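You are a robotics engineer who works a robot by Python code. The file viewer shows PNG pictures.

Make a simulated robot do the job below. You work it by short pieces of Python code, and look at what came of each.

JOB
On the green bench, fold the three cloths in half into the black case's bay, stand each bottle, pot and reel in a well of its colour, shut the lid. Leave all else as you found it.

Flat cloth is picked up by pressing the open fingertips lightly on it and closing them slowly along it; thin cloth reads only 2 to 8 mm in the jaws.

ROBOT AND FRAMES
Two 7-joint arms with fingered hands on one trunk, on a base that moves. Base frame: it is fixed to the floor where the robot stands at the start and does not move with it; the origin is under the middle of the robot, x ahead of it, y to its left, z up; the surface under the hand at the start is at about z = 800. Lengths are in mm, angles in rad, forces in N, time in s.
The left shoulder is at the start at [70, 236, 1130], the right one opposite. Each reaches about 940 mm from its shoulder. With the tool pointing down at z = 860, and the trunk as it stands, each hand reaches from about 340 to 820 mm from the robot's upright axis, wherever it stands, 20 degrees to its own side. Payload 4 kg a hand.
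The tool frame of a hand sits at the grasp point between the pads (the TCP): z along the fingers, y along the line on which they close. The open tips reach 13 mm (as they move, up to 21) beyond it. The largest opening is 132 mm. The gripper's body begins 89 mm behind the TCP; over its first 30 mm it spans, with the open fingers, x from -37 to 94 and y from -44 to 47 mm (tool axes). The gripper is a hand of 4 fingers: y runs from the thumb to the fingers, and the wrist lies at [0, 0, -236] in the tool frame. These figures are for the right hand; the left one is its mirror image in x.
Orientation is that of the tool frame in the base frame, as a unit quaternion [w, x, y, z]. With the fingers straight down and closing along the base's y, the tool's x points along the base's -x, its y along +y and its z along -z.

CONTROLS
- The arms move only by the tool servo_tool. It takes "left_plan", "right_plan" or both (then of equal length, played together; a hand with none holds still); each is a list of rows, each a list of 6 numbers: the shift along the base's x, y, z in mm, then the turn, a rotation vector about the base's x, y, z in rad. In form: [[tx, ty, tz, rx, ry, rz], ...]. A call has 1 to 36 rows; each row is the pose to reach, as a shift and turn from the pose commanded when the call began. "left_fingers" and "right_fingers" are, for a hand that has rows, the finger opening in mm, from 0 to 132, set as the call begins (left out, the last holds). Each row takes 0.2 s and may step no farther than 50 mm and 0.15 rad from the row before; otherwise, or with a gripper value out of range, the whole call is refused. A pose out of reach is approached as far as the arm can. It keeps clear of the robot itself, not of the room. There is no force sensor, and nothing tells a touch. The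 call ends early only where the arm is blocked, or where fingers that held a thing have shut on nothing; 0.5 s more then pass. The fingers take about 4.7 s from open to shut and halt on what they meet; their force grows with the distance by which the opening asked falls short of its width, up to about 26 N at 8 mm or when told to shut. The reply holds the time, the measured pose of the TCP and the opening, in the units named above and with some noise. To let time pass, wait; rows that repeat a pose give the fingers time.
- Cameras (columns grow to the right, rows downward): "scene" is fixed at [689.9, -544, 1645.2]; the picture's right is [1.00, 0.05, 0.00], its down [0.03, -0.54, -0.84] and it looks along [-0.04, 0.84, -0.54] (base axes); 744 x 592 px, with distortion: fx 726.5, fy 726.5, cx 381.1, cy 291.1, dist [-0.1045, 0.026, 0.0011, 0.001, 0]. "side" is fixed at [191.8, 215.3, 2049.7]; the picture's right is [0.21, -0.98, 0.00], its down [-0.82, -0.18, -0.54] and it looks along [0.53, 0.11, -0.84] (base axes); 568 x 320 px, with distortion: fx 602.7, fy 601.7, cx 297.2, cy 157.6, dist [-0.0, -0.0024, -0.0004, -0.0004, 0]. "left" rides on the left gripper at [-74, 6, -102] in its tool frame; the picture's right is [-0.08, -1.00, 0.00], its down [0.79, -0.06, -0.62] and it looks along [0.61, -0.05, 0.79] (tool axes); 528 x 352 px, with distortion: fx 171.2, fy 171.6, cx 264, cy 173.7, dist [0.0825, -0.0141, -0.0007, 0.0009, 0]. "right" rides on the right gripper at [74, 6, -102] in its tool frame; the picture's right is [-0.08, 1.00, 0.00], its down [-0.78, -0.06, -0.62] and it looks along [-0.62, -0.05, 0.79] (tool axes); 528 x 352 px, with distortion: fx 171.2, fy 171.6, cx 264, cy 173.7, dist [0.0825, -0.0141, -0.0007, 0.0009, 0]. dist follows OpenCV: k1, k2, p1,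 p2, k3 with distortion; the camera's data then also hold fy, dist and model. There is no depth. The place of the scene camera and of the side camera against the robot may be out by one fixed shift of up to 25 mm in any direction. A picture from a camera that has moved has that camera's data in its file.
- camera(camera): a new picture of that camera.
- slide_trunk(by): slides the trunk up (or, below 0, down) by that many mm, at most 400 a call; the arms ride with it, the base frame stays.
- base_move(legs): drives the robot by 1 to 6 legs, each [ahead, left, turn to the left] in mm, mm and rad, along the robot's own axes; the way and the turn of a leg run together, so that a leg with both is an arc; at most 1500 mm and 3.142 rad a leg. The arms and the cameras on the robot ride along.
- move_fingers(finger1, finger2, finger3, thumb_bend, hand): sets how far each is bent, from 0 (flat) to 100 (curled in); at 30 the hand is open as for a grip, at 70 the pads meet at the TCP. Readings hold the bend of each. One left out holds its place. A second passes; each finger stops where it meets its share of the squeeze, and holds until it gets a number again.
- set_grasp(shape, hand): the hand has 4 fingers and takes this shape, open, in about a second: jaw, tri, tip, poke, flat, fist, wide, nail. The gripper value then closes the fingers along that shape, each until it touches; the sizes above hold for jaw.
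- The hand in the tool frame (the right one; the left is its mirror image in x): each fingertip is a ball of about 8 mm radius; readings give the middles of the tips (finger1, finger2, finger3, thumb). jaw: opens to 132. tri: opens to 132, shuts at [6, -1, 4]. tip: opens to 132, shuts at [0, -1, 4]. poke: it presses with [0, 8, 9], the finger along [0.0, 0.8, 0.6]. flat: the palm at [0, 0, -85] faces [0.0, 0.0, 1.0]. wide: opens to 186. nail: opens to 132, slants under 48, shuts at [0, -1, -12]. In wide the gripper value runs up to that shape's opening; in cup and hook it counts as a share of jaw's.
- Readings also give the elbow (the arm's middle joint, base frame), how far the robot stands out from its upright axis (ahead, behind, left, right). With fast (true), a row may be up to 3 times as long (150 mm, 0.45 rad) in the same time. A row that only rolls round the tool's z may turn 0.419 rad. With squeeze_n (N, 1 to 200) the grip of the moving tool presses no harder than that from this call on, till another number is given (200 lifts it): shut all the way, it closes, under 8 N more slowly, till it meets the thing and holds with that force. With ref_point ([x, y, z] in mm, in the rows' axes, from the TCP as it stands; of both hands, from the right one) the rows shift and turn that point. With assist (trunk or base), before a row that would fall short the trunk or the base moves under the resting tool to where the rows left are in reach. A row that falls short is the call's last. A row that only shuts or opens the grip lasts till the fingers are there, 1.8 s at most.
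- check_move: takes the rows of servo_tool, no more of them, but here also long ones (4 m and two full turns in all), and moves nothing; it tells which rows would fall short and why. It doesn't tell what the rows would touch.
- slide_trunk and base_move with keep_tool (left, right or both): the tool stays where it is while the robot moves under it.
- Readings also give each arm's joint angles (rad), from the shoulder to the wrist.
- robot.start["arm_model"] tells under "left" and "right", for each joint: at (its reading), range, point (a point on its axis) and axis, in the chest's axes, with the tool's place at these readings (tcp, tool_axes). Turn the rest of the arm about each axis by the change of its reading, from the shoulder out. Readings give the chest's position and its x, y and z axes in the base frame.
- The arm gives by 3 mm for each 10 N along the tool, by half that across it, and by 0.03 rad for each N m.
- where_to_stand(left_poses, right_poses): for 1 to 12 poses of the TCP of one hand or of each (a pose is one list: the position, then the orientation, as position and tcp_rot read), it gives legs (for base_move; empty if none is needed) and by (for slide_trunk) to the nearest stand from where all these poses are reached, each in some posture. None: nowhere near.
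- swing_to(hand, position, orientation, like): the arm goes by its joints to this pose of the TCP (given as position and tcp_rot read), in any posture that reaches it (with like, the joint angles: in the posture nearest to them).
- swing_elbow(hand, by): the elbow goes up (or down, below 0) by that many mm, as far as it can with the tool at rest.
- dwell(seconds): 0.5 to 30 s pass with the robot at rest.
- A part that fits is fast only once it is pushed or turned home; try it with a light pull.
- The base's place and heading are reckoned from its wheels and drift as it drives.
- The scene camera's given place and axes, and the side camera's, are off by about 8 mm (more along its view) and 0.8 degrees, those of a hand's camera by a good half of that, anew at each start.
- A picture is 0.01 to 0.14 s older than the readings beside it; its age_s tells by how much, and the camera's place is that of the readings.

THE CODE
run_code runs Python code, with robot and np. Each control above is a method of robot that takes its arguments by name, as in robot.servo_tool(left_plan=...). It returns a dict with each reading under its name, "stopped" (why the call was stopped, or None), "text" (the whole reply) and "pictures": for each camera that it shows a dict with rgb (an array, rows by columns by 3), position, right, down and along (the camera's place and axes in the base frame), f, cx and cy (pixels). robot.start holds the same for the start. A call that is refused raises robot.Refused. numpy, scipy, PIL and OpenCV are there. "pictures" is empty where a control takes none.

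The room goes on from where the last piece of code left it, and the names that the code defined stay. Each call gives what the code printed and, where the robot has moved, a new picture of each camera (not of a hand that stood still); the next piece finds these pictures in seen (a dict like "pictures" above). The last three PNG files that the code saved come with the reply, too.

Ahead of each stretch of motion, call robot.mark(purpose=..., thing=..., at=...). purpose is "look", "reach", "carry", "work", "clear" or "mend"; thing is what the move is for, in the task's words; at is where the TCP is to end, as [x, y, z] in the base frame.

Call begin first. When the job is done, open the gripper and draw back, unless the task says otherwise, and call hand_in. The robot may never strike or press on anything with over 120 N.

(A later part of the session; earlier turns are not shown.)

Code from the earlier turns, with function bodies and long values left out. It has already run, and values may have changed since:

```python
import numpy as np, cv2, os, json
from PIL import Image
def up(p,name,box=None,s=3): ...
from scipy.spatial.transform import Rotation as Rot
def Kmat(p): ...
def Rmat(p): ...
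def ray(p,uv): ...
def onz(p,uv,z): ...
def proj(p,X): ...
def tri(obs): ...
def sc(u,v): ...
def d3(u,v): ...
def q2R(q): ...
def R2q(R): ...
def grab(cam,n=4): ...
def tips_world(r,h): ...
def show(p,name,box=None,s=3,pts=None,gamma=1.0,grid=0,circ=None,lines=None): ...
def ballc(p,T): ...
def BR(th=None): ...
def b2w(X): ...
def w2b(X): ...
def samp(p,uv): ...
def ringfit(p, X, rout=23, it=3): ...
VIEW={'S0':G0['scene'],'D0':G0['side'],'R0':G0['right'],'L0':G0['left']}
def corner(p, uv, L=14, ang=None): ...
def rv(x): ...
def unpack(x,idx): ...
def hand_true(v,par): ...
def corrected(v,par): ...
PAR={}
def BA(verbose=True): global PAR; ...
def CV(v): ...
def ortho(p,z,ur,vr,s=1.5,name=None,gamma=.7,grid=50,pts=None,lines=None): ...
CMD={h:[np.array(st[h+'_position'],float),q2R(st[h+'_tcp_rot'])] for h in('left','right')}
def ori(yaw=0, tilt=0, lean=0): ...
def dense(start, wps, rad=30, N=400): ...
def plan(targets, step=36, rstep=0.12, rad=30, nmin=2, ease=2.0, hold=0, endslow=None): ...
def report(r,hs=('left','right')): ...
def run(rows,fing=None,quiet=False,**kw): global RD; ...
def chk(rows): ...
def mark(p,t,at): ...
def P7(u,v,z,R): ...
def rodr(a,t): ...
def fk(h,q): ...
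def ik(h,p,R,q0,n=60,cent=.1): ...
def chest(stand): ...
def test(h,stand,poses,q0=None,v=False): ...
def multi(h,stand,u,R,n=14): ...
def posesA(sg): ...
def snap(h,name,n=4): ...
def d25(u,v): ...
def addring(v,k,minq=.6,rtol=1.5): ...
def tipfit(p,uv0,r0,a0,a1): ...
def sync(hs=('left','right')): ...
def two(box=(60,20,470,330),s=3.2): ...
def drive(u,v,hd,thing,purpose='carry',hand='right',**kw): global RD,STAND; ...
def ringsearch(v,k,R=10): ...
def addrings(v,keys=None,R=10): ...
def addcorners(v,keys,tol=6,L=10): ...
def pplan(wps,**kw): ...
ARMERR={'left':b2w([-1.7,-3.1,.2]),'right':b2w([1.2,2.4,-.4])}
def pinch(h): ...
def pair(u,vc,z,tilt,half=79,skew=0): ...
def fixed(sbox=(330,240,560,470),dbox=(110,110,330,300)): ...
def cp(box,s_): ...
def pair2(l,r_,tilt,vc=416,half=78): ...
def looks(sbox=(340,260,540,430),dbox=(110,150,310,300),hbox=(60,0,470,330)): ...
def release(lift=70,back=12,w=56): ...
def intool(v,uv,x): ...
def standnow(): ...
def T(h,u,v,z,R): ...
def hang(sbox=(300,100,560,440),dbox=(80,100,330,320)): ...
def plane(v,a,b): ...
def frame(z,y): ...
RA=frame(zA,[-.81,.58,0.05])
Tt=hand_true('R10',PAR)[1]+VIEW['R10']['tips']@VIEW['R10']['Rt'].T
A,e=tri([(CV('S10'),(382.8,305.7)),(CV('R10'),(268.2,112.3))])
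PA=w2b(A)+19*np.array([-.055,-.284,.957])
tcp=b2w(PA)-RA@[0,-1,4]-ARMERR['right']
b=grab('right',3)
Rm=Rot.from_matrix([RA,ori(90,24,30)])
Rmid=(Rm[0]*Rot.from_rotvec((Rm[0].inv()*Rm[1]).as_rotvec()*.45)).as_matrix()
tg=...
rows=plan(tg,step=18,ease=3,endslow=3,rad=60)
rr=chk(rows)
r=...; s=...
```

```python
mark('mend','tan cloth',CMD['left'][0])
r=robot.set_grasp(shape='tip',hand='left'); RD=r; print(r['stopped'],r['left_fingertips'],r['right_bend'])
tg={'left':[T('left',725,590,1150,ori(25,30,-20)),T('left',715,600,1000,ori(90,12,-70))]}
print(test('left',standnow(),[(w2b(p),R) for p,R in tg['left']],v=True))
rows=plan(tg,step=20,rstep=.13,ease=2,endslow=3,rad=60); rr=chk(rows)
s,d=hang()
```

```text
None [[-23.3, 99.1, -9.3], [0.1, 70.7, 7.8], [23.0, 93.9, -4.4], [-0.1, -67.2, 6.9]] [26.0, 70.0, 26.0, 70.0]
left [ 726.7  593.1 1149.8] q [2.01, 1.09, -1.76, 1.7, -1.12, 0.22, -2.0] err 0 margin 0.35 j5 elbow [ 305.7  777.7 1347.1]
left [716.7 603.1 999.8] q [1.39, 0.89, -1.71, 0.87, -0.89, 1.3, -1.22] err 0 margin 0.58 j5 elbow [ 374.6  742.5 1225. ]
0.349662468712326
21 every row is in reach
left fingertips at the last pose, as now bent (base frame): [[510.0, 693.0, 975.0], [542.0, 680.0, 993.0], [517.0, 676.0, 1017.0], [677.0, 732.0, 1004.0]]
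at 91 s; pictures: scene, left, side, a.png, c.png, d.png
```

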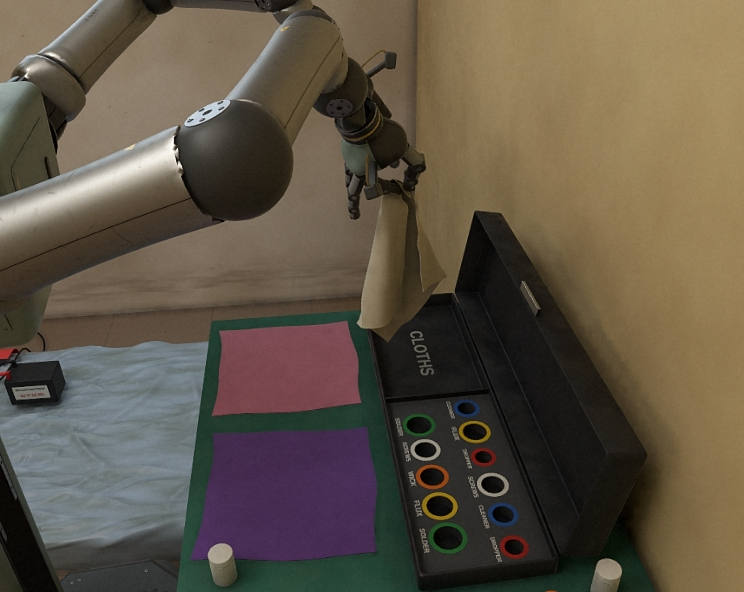

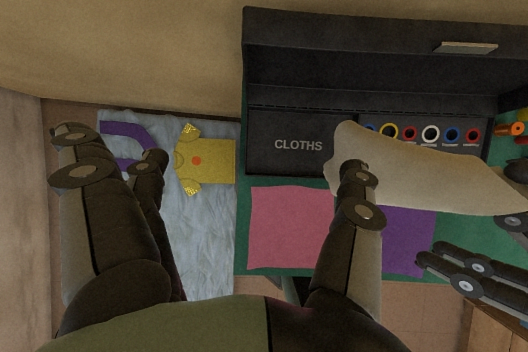

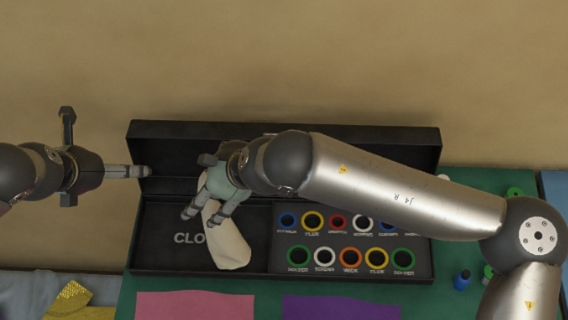

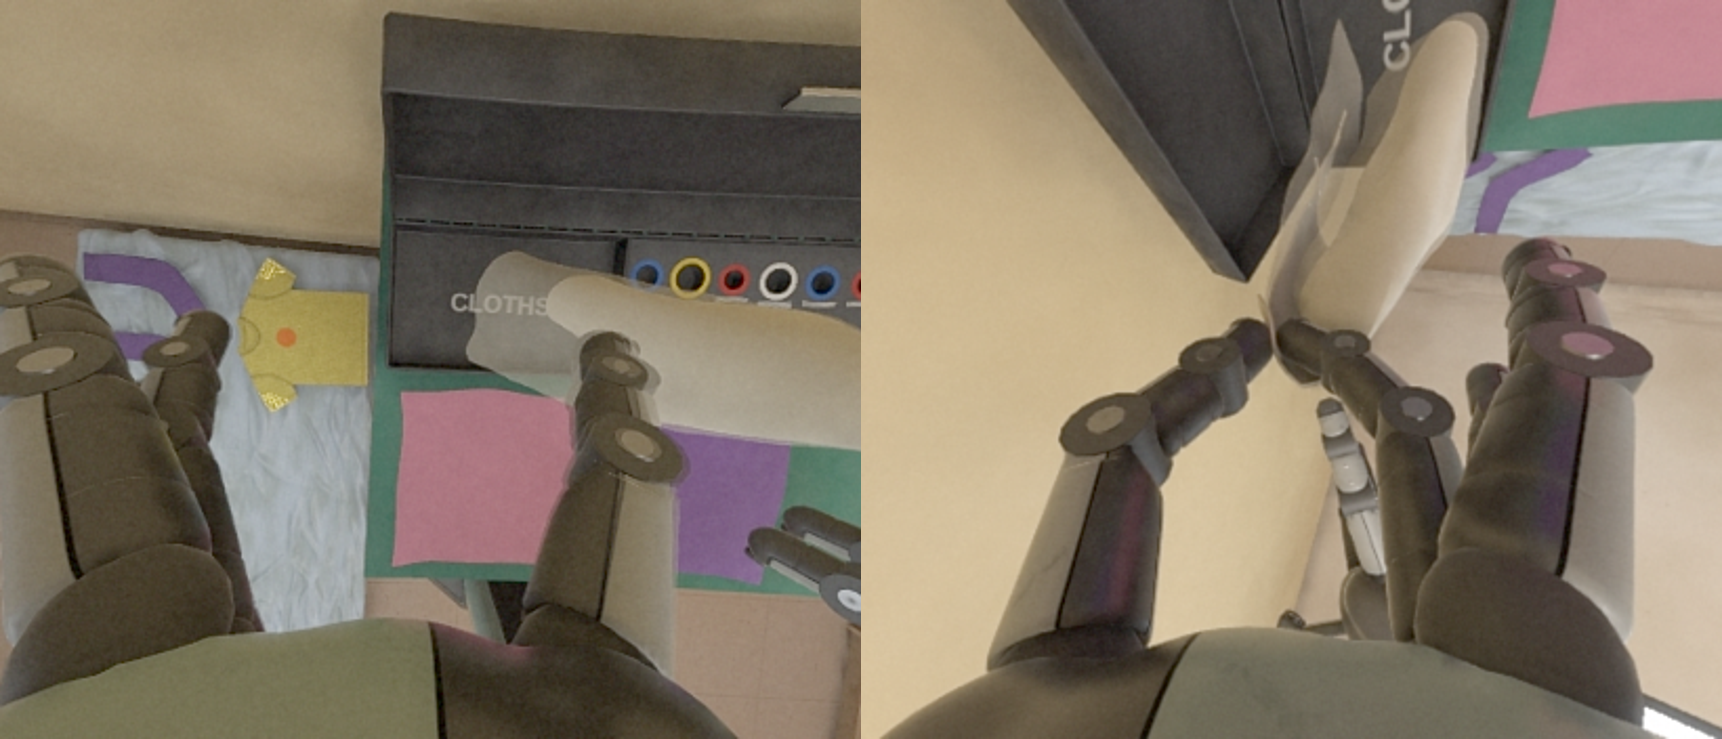

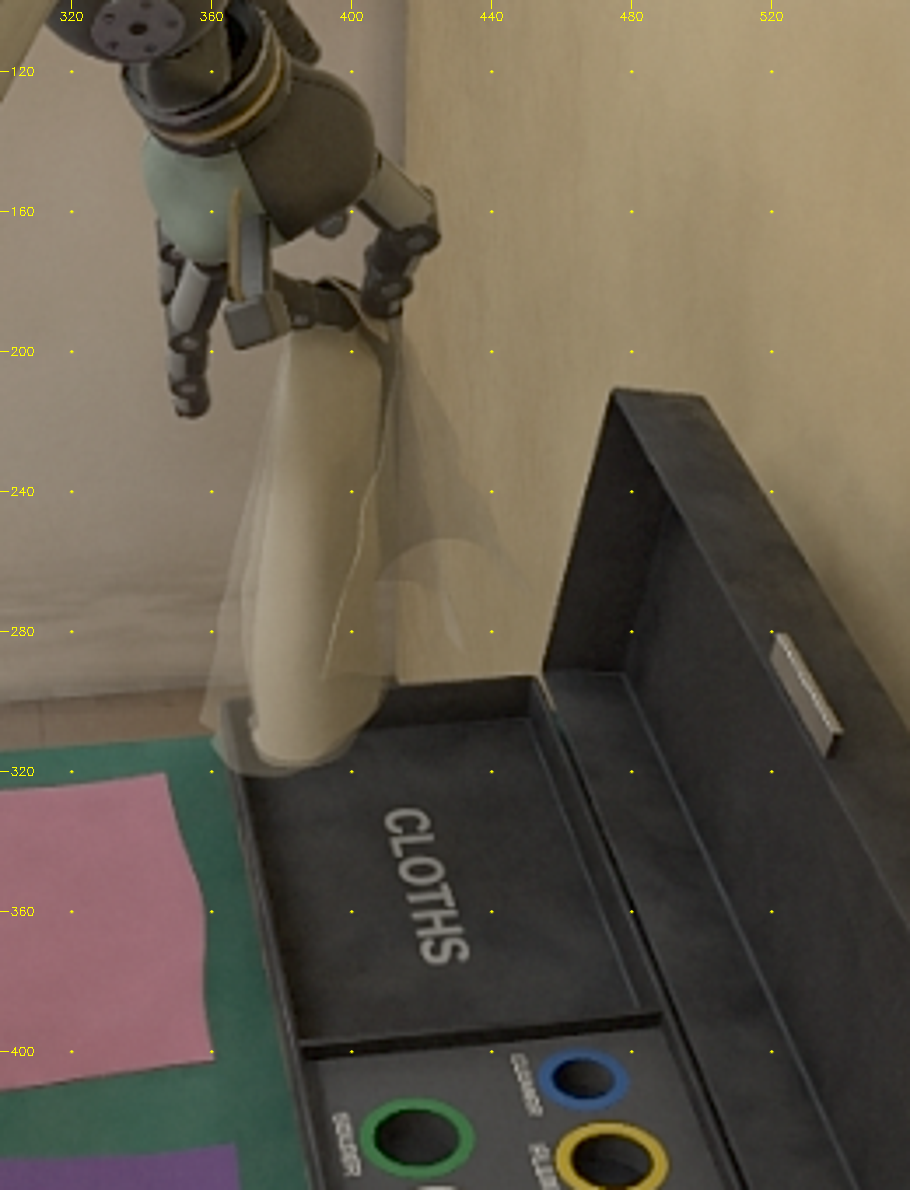

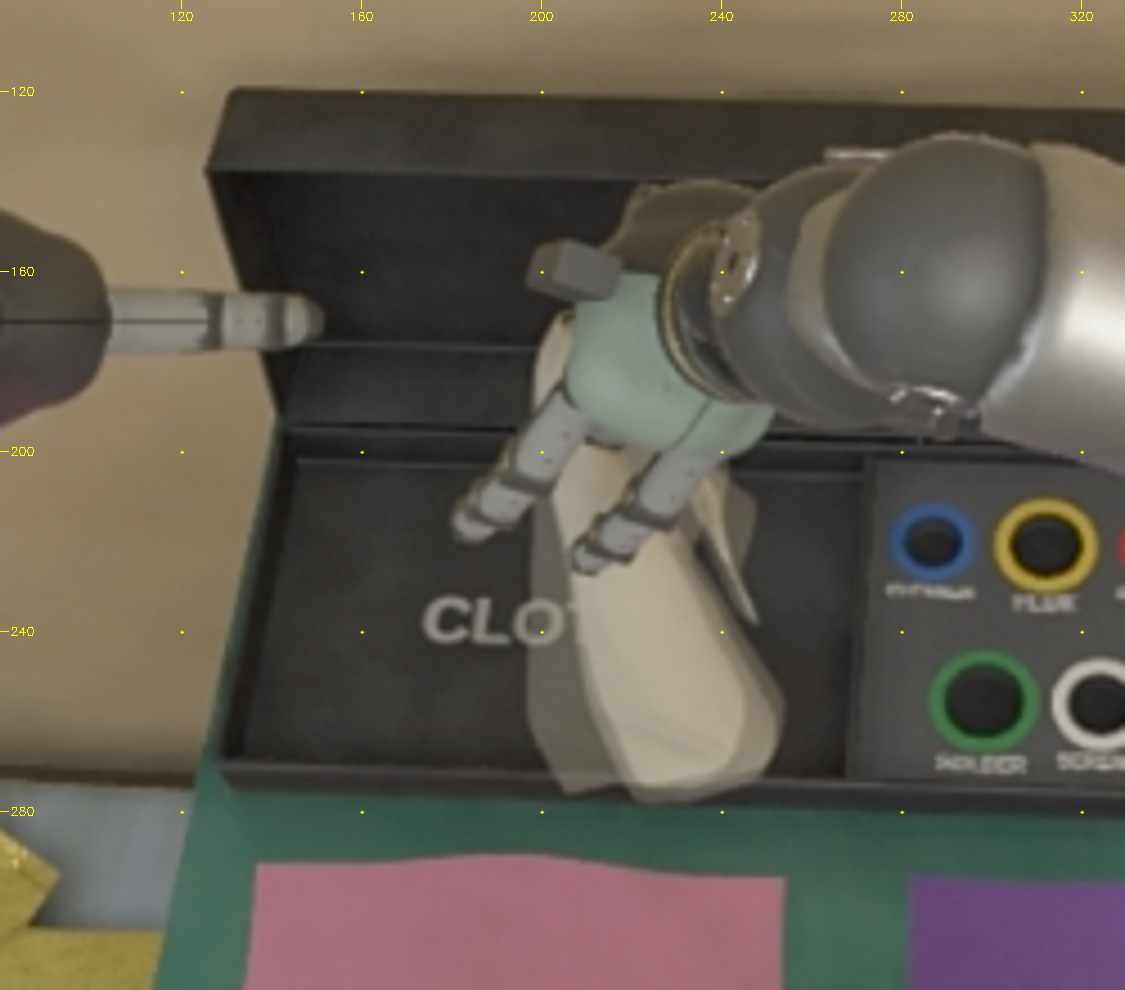

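```python
tg={'left':[T('left',725,585,1140,ori(25,30,-20)),T('left',715,560,985,ori(90,12,-70))]}
rows=plan(tg,step=20,rstep=.13,ease=2,endslow=3,rad=60)
mark('mend','tan cloth',tg['left'][-1][0]); r=run(rows,{'left':40}); print(r['right_bend'])
VIEW['S11']=grab('scene',1); VIEW['D11']=grab('side',1); snap('left','L11',1); snap('right','R11',1)
show(VIEW['S11'],'a.png',(335,170,465,355),6,gamma=.6,grid=10)
Image.fromarray(np.concatenate([show(VIEW['L11'],None,(170,100,370,352),4,gamma=.6,grid=20),show(VIEW['R11'],None,(200,0,400,252),4,gamma=.6,grid=20)],1)).save('b.png')
show(VIEW['D11'],'c.png',(160,160,290,300),7,gamma=.7,grid=10);
```

```text
t 95.7 rows 21
left uvz [715.5 563.9 985.8] err [-1.2  0.8  1. ] rot [-3.2 -2.2  1.5] w 40.6 bend [1.0, 58.0, 1.0, 58.0]
[26.0, 70.0, 26.0, 70.0]
at 96 s; pictures: scene, left, side, a.png, b.png, c.png
```

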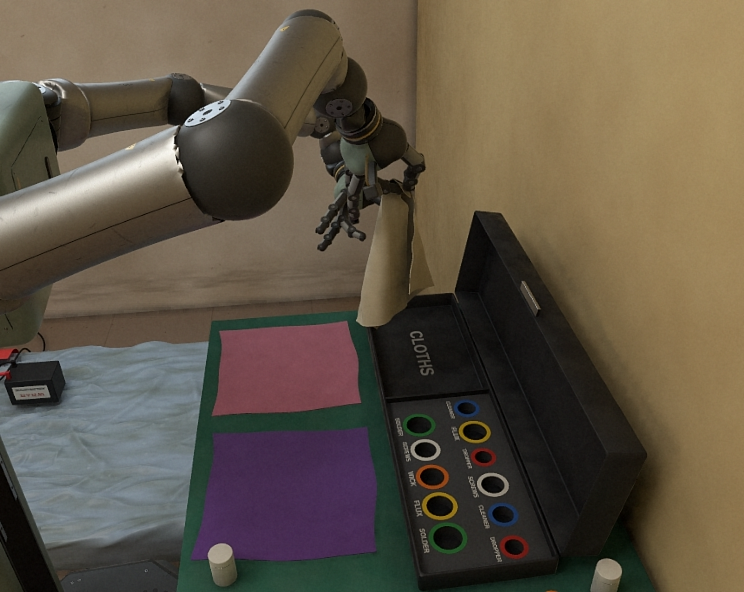

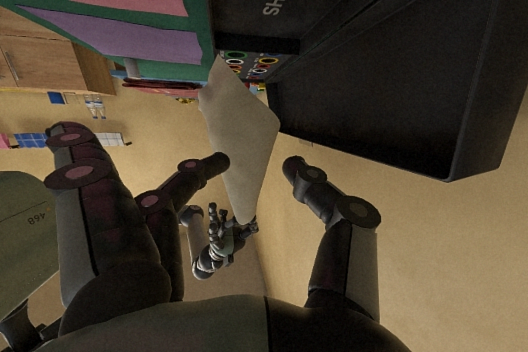

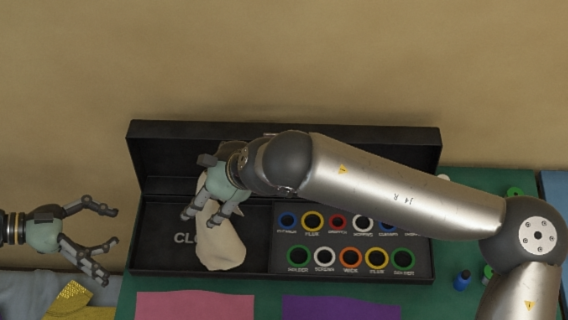

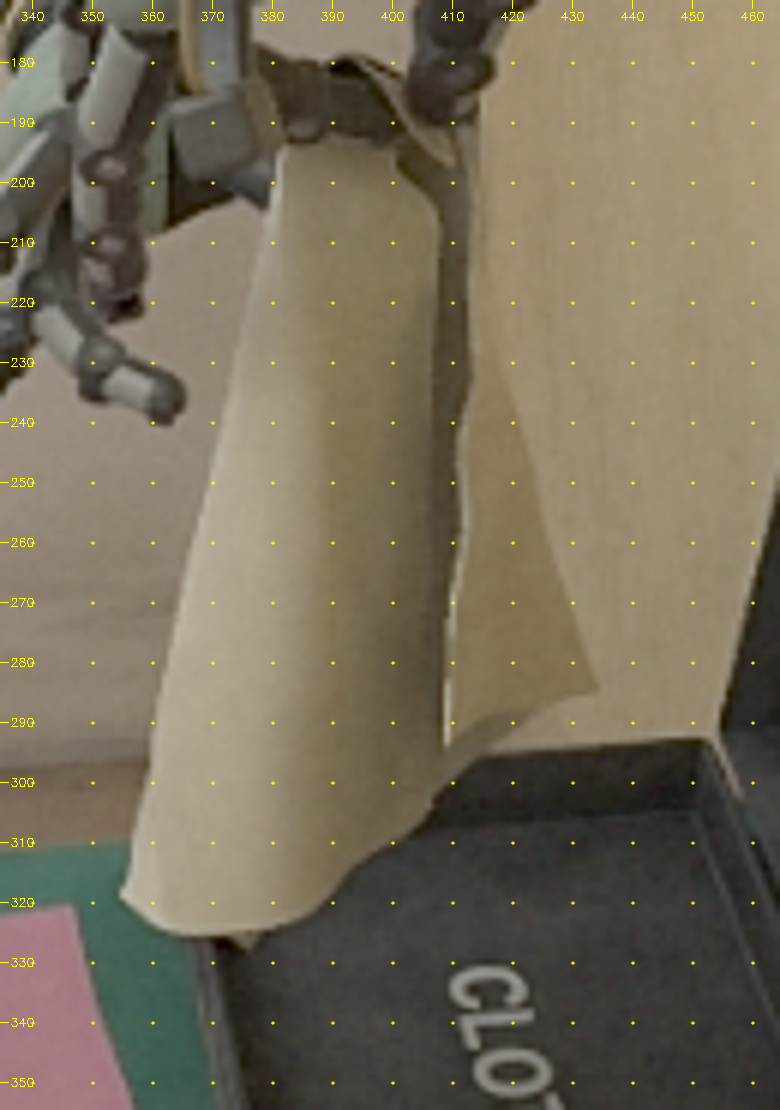

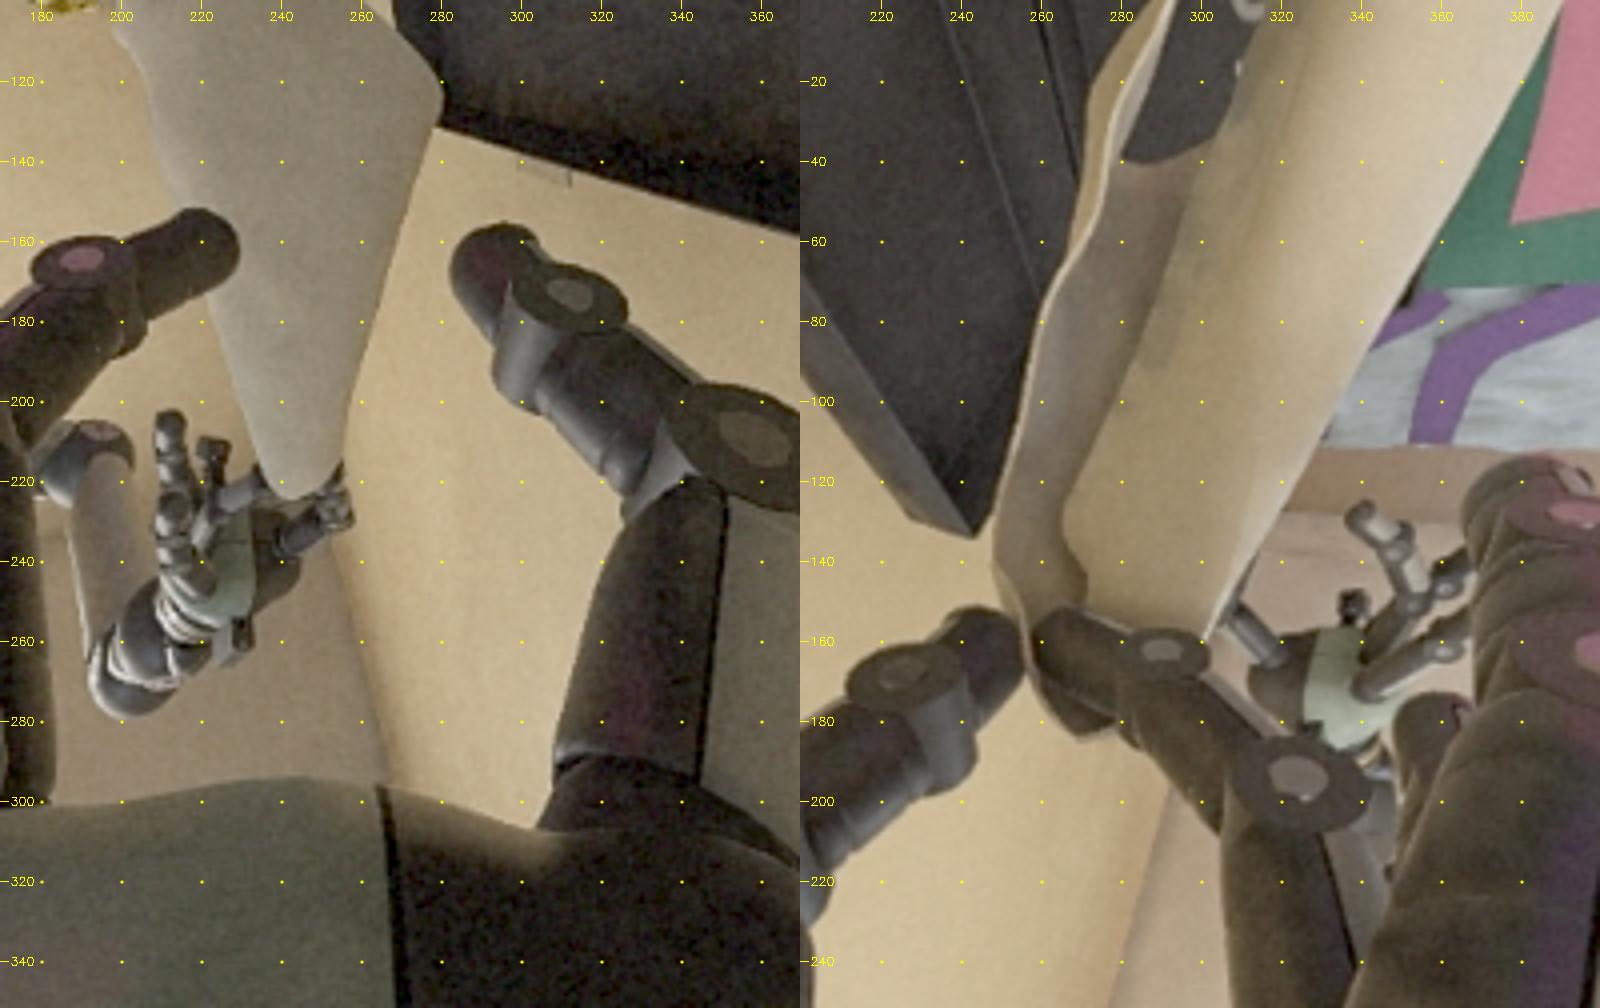

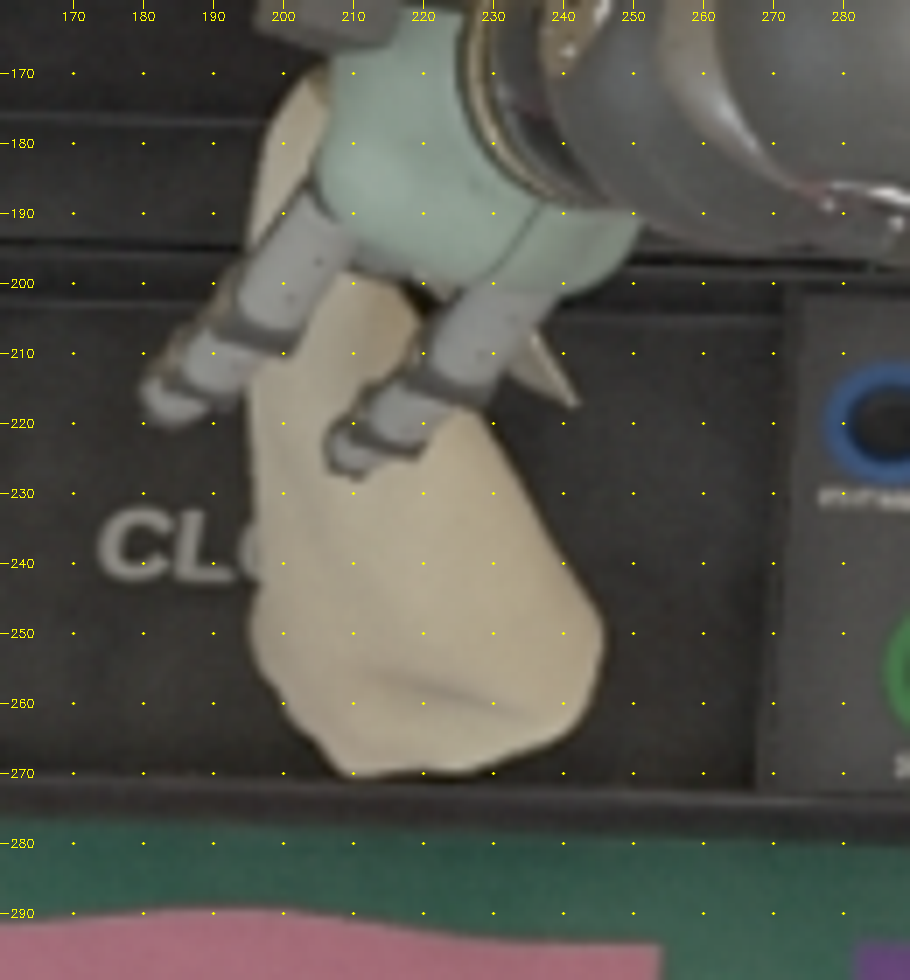

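```python
X,e=tri([(CV('S11'),(409,294)),(CV('D11'),(242,217.5))]); print('C1',w2b(X),e)
X,e=tri([(CV('S11'),(376,328)),(CV('L11'),(219,53))]); print('low',w2b(X),e)
for ti,le in [(24,30),(15,20),(10,15),(5,20),(15,5),(20,0)]:
    print(ti,le); test('right',standnow(),[([725,330,1172],ori(y,ti,le)) for y in(40,-20,-70)][-3:],v=False); 
    c_,Rz_=chest(standnow()); q=RD['right_joint angles']
    for y in (40,-20,-70):
        q,e,mg,P=ik('right',Rz_.T@(b2w([715,330,1172])-c_),Rz_.T@ori(y,ti,le),q,40)
    print(q.round(2).tolist(),round(e,1),mg.min().round(3).item())
test('right',standnow(),[([725,305,1070],ori(-75,20,15)),([835,305,930],ori(-85,22,15)),([725,305,835],ori(-90,15,15))],q0=q,v=True)
```

```text
C1 [ 737.5  313.1 1000.2] [array([-1. ,  0.6]), array([-0.1, -0.9])]
low [694.4 406.3 874.5] [array([-0.4,  0.1]), array([0.5, 0.1])]
24 30
[1.86, 0.44, -1.47, 1.77, -1.21, -0.08, 2.82] 0.0 0.181
15 20
[2.02, 0.28, -1.65, 1.53, -1.24, 0.23, 2.72] 0.0 0.223
10 15
[2.09, 0.18, -1.76, 1.38, -1.27, 0.41, 2.64] 0.0 0.2
5 20
[2.05, 0.23, -1.72, 1.34, -1.25, 0.48, 2.59] 0.0 0.221
15 5
[2.19, 0.03, -1.88, 1.33, -1.31, 0.42, 2.66] 0.0 0.156
20 0
[2.22, -0.03, -1.91, 1.35, -1.33, 0.37, 2.69] 0.0 0.135
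right [725, 305, 1070] q [1.85, 0.32, -1.68, 1.65, -1.23, -0.06, 2.81] err 0 margin 0.19 j7 elbow [ 547.7  -44.3 1360.1]
right [835, 305, 930] q [1.41, 0.2, -1.47, 1.1, -1.12, -0.34, 2.41] err 0 margin 0.35 j5 elbow [ 558.5   -3.9 1218.9]
right [725, 305, 835] q [1.1, 0.28, -1.29, 1.35, -1.2, -0.56, 2.53] err 0 margin 0.27 j5 elbow [ 528.7  -34.4 1124.6]
at 96 s; pictures: none, as the robot has not moved
```

```python
VIEW['S12']=grab('scene',1); VIEW['D12']=grab('side',1); snap('left','L12',1); snap('right','R12',1)
s=grab('scene',6); b=grab('right',6); a=grab('left',6)
show(s,'a.png',(365,160,435,240),13,gamma=.5,grid=10); show(b,'b.png',(225,95,325,205),10,gamma=.55,grid=10); show(a,'c.png',(185,40,295,250),6,gamma=.9,grid=10);
```

```text
at 97 s; pictures: a.png, b.png, c.png
```

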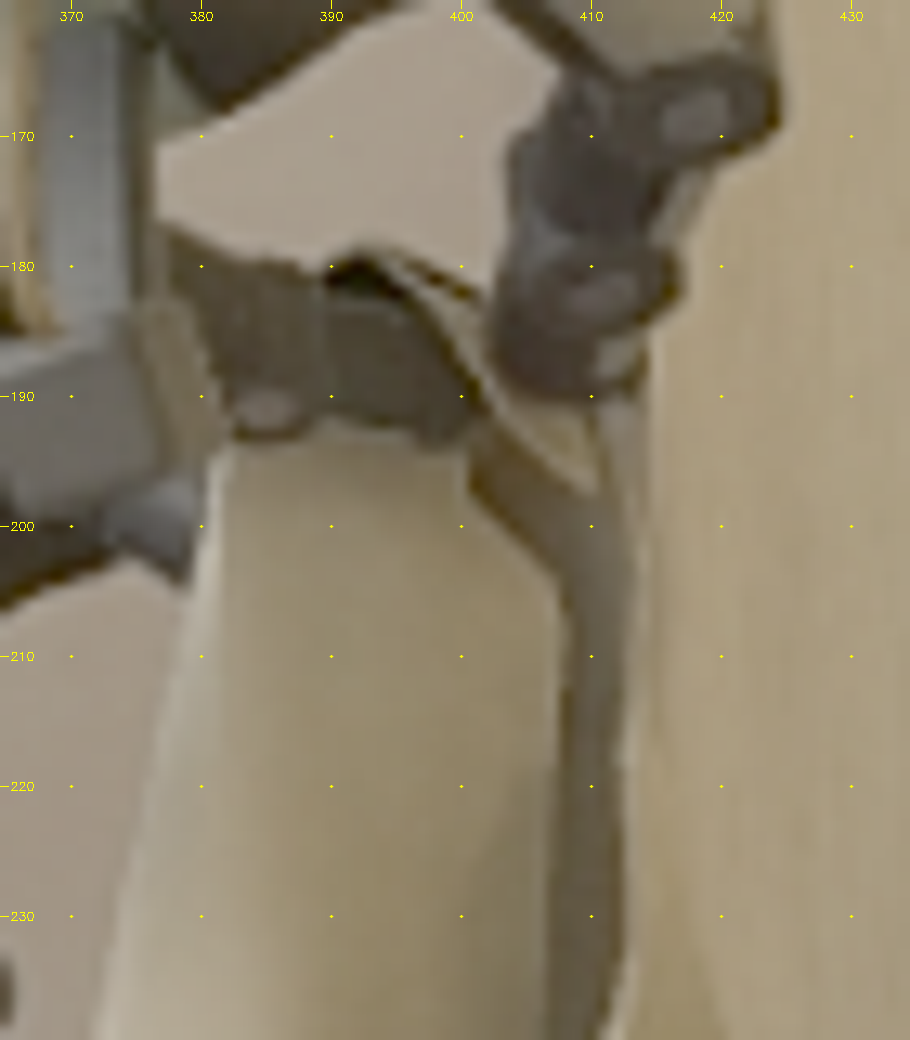

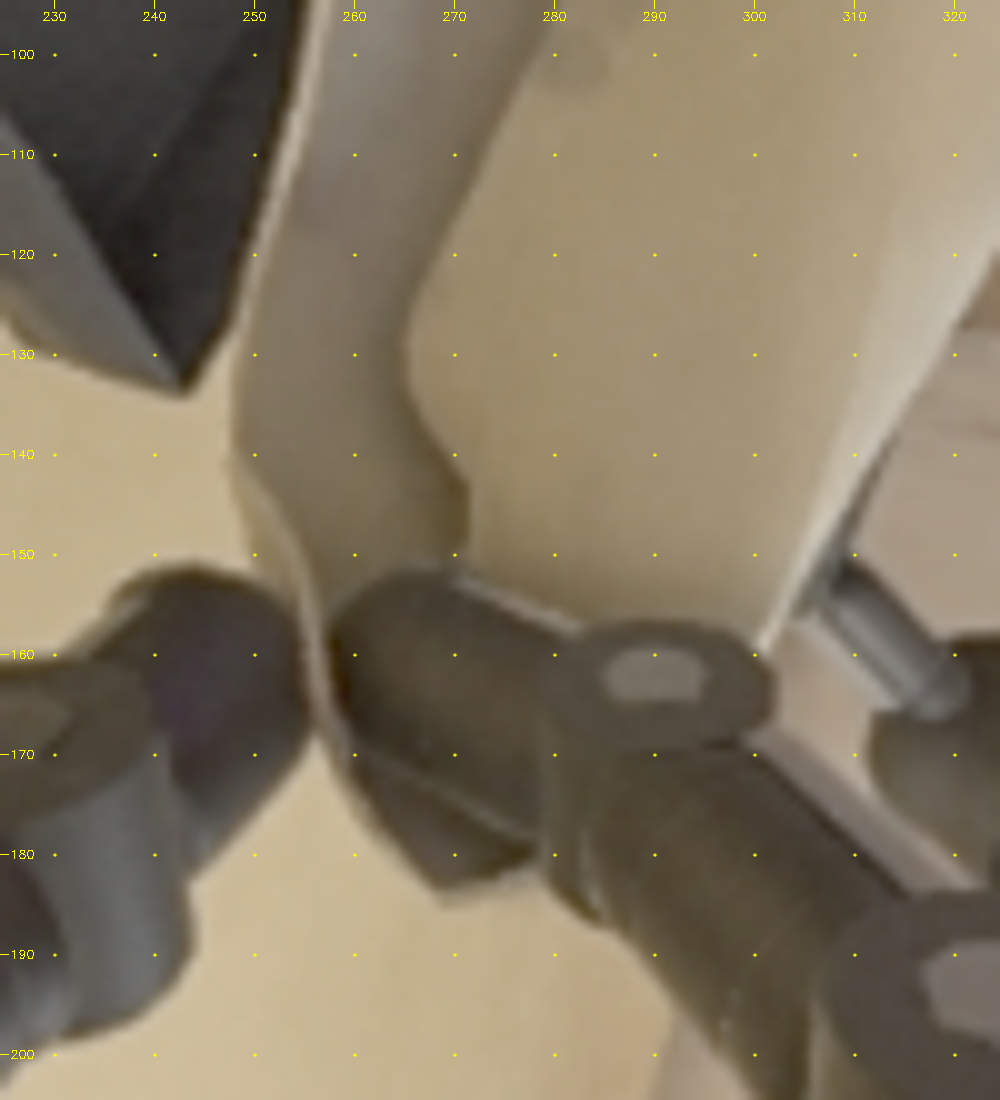

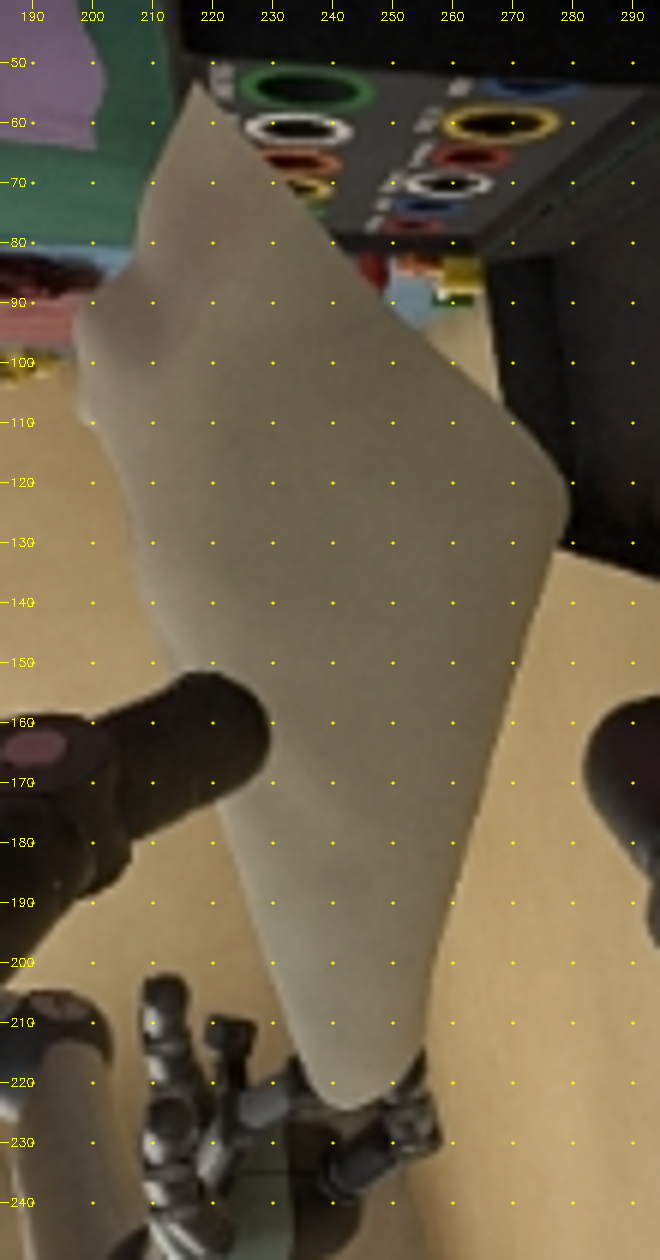

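```python
def chain(h,poses,n=24):
    # rows by slerp through poses (for turns near half a circle)
    p0,R0=CMD[h]; P=[p0]+[p for p,_ in poses]; Rs=Rot.from_matrix([R0]+[R for _,R in poses])
    from scipy.spatial.transform import Slerp
    k=np.arange(len(P)); t=np.linspace(0,1,n+1)[1:]; t=(t-.6*np.sin(2*np.pi*t)/(2*np.pi))*k[-1]; t=np.clip(t,0,k[-1])
    return np.c_[np.array([np.interp(t,k,np.array(P)[:,j]) for j in range(3)]).T-p0,(Slerp(k,Rs)(t)*Rot.from_matrix(R0).inv()).as_rotvec()]
poses=[T('right',728,360,1178,ori(37,21,24)),T('right',726,372,1182,ori(-17,18,19)),T('right',724,384,1185,ori(-70,15,14))]
rows={'right':chain('right',poses,32)}; rr=chk(rows)
if 'every row' in rr['text']:
    mark('mend','tan cloth',poses[-1][0]); r=run(rows,squeeze_n=4); print(r['right_fingertips'])
def hang2(n,sb=(335,150,465,355),db=(140,150,290,300)):
    VIEW['S%d'%n]=grab('scene',1); VIEW['D%d'%n]=grab('side',1); snap('left','L%d'%n,1); snap('right','R%d'%n,1)
    show(VIEW['S%d'%n],'a.png',sb,5.5,gamma=.6,grid=10)
    Image.fromarray(np.concatenate([show(VIEW['L%d'%n],None,(150,20,370,290),3.8,gamma=.6,grid=20),show(VIEW['R%d'%n],None,(150,20,370,290),3.8,gamma=.6,grid=20)],1)).save('b.png')
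    show(VIEW['D%d'%n],'c.png',db,6,gamma=.7,grid=10)
hang2(13)
```

```text
32 every row is in reach
right fingertips at the last pose, as now bent (base frame): [[708.0, 547.0, 1210.0], [659.0, 498.0, 1181.0], [730.0, 507.0, 1204.0], [644.0, 490.0, 1177.0]]
t 104.0 rows 32
right uvz [ 723.4  382.  1185.5] err [0.6 0.4 0.1] rot [-3.4 -4.4  4.4] w 0.0 bend [19.0, 70.0, 18.0, 70.0]
[[23.0, 86.3, 0.0], [0.7, 5.8, 5.7], [-23.1, 86.4, -1.1], [-0.5, -11.0, 4.7]]
at 105 s; pictures: scene, right, side, a.png, b.png, c.png
```

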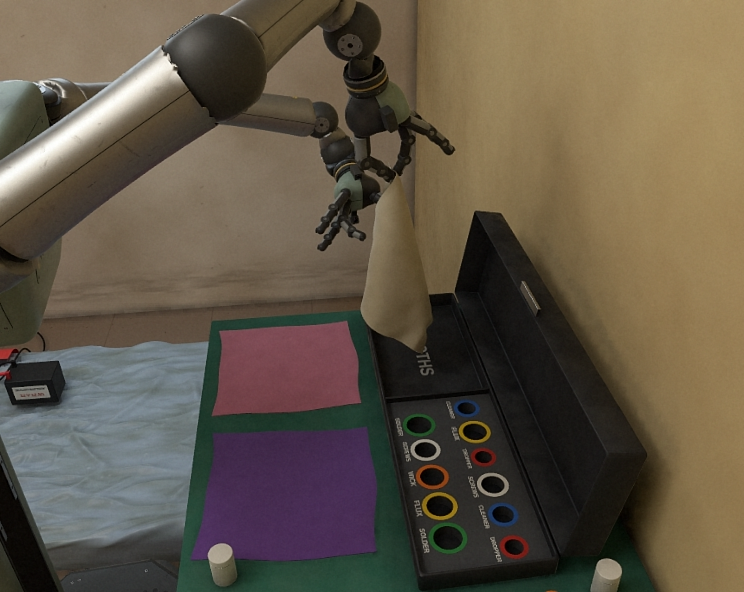

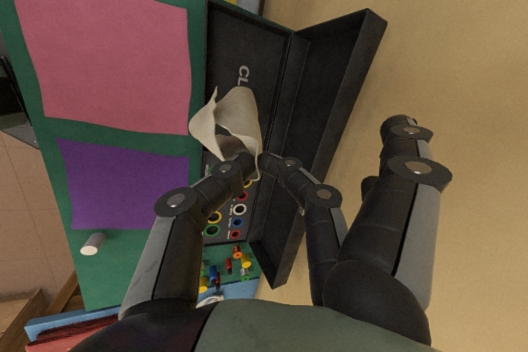

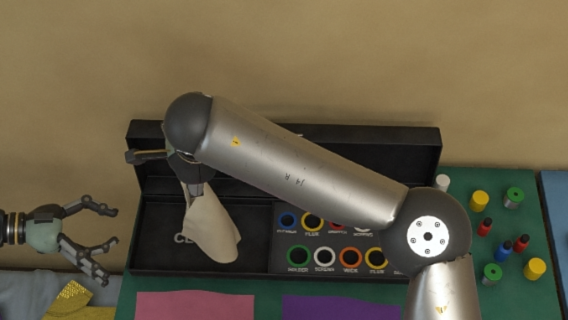

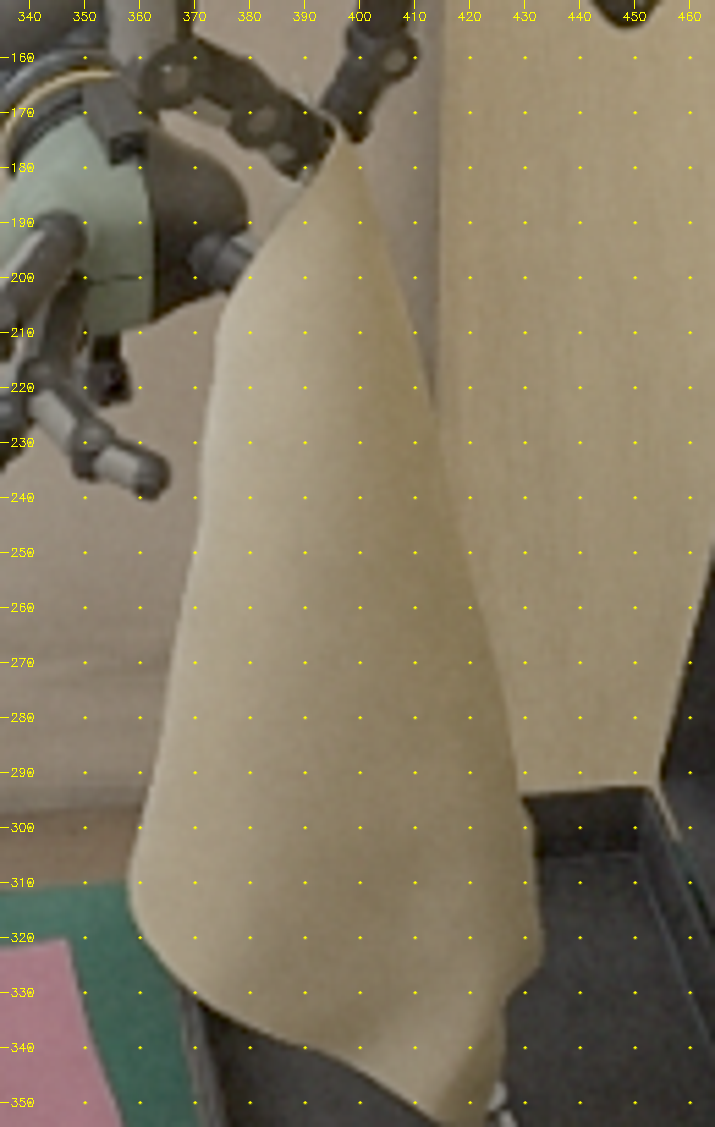

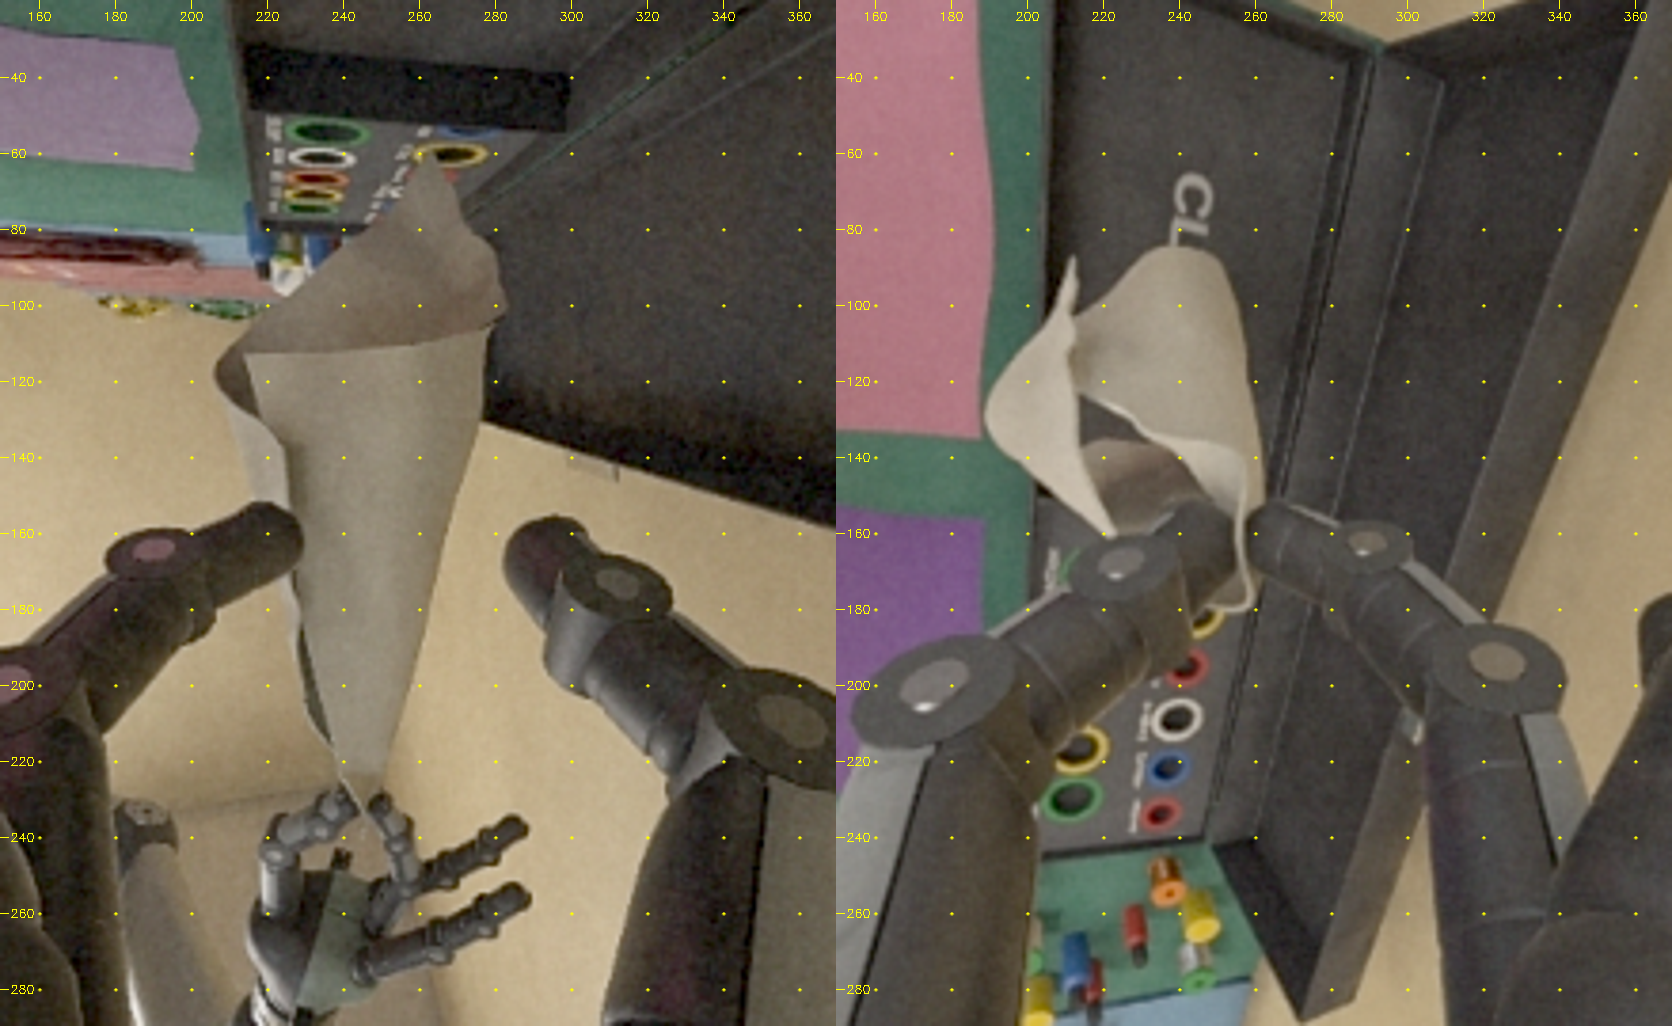

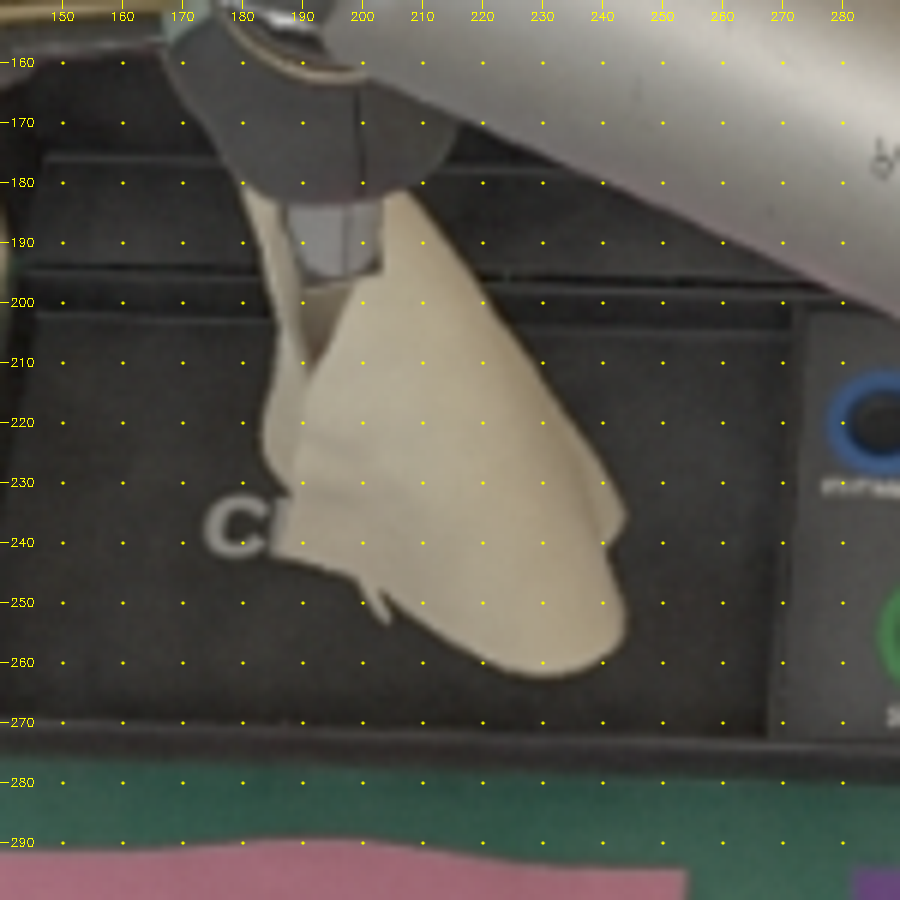

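```python
for n_,o in {'K1':[('L13',(214.2,112.3)),('D13',(204.5,253.5))],'K2':[('R13',(212,87)),('D13',(184.5,241.7))]}.items():
    X,e=tri([(CV(v),uv) for v,uv in o]); print(n_,w2b(X),e,{v:proj(CV(v),X) for v in('L13','R13','S13','D13')},np.linalg.norm(X-CMD['right'][0]))
hang2(14)
a=grab('left',4); b=grab('right',4); show(a,'a.png',(195,90,295,240),7,gamma=.8,grid=10); show(b,'b.png',(180,75,280,195),9,gamma=.8,grid=10);
```

```text
K1 [680.6 384.7 945.5] [array([0.8, 0.4]), array([-0.1,  0.7])] {'L13': array([215. , 112.7]), 'R13': array([197.3, 108.9]), 'S13': array([368.3, 301.7]), 'D13': array([204.4, 254.2])} 243.5601396205246
K2 [702.2 425.3 952.5] [array([-0.1, -0.3]), array([ 0.2, -0.1])] {'L13': array([230.8, 118.2]), 'R13': array([211.9,  86.7]), 'S13': array([378.2, 284.8]), 'D13': array([184.7, 241.6])} 237.88120688244913
at 109 s; pictures: c.png, a.png, b.png
```

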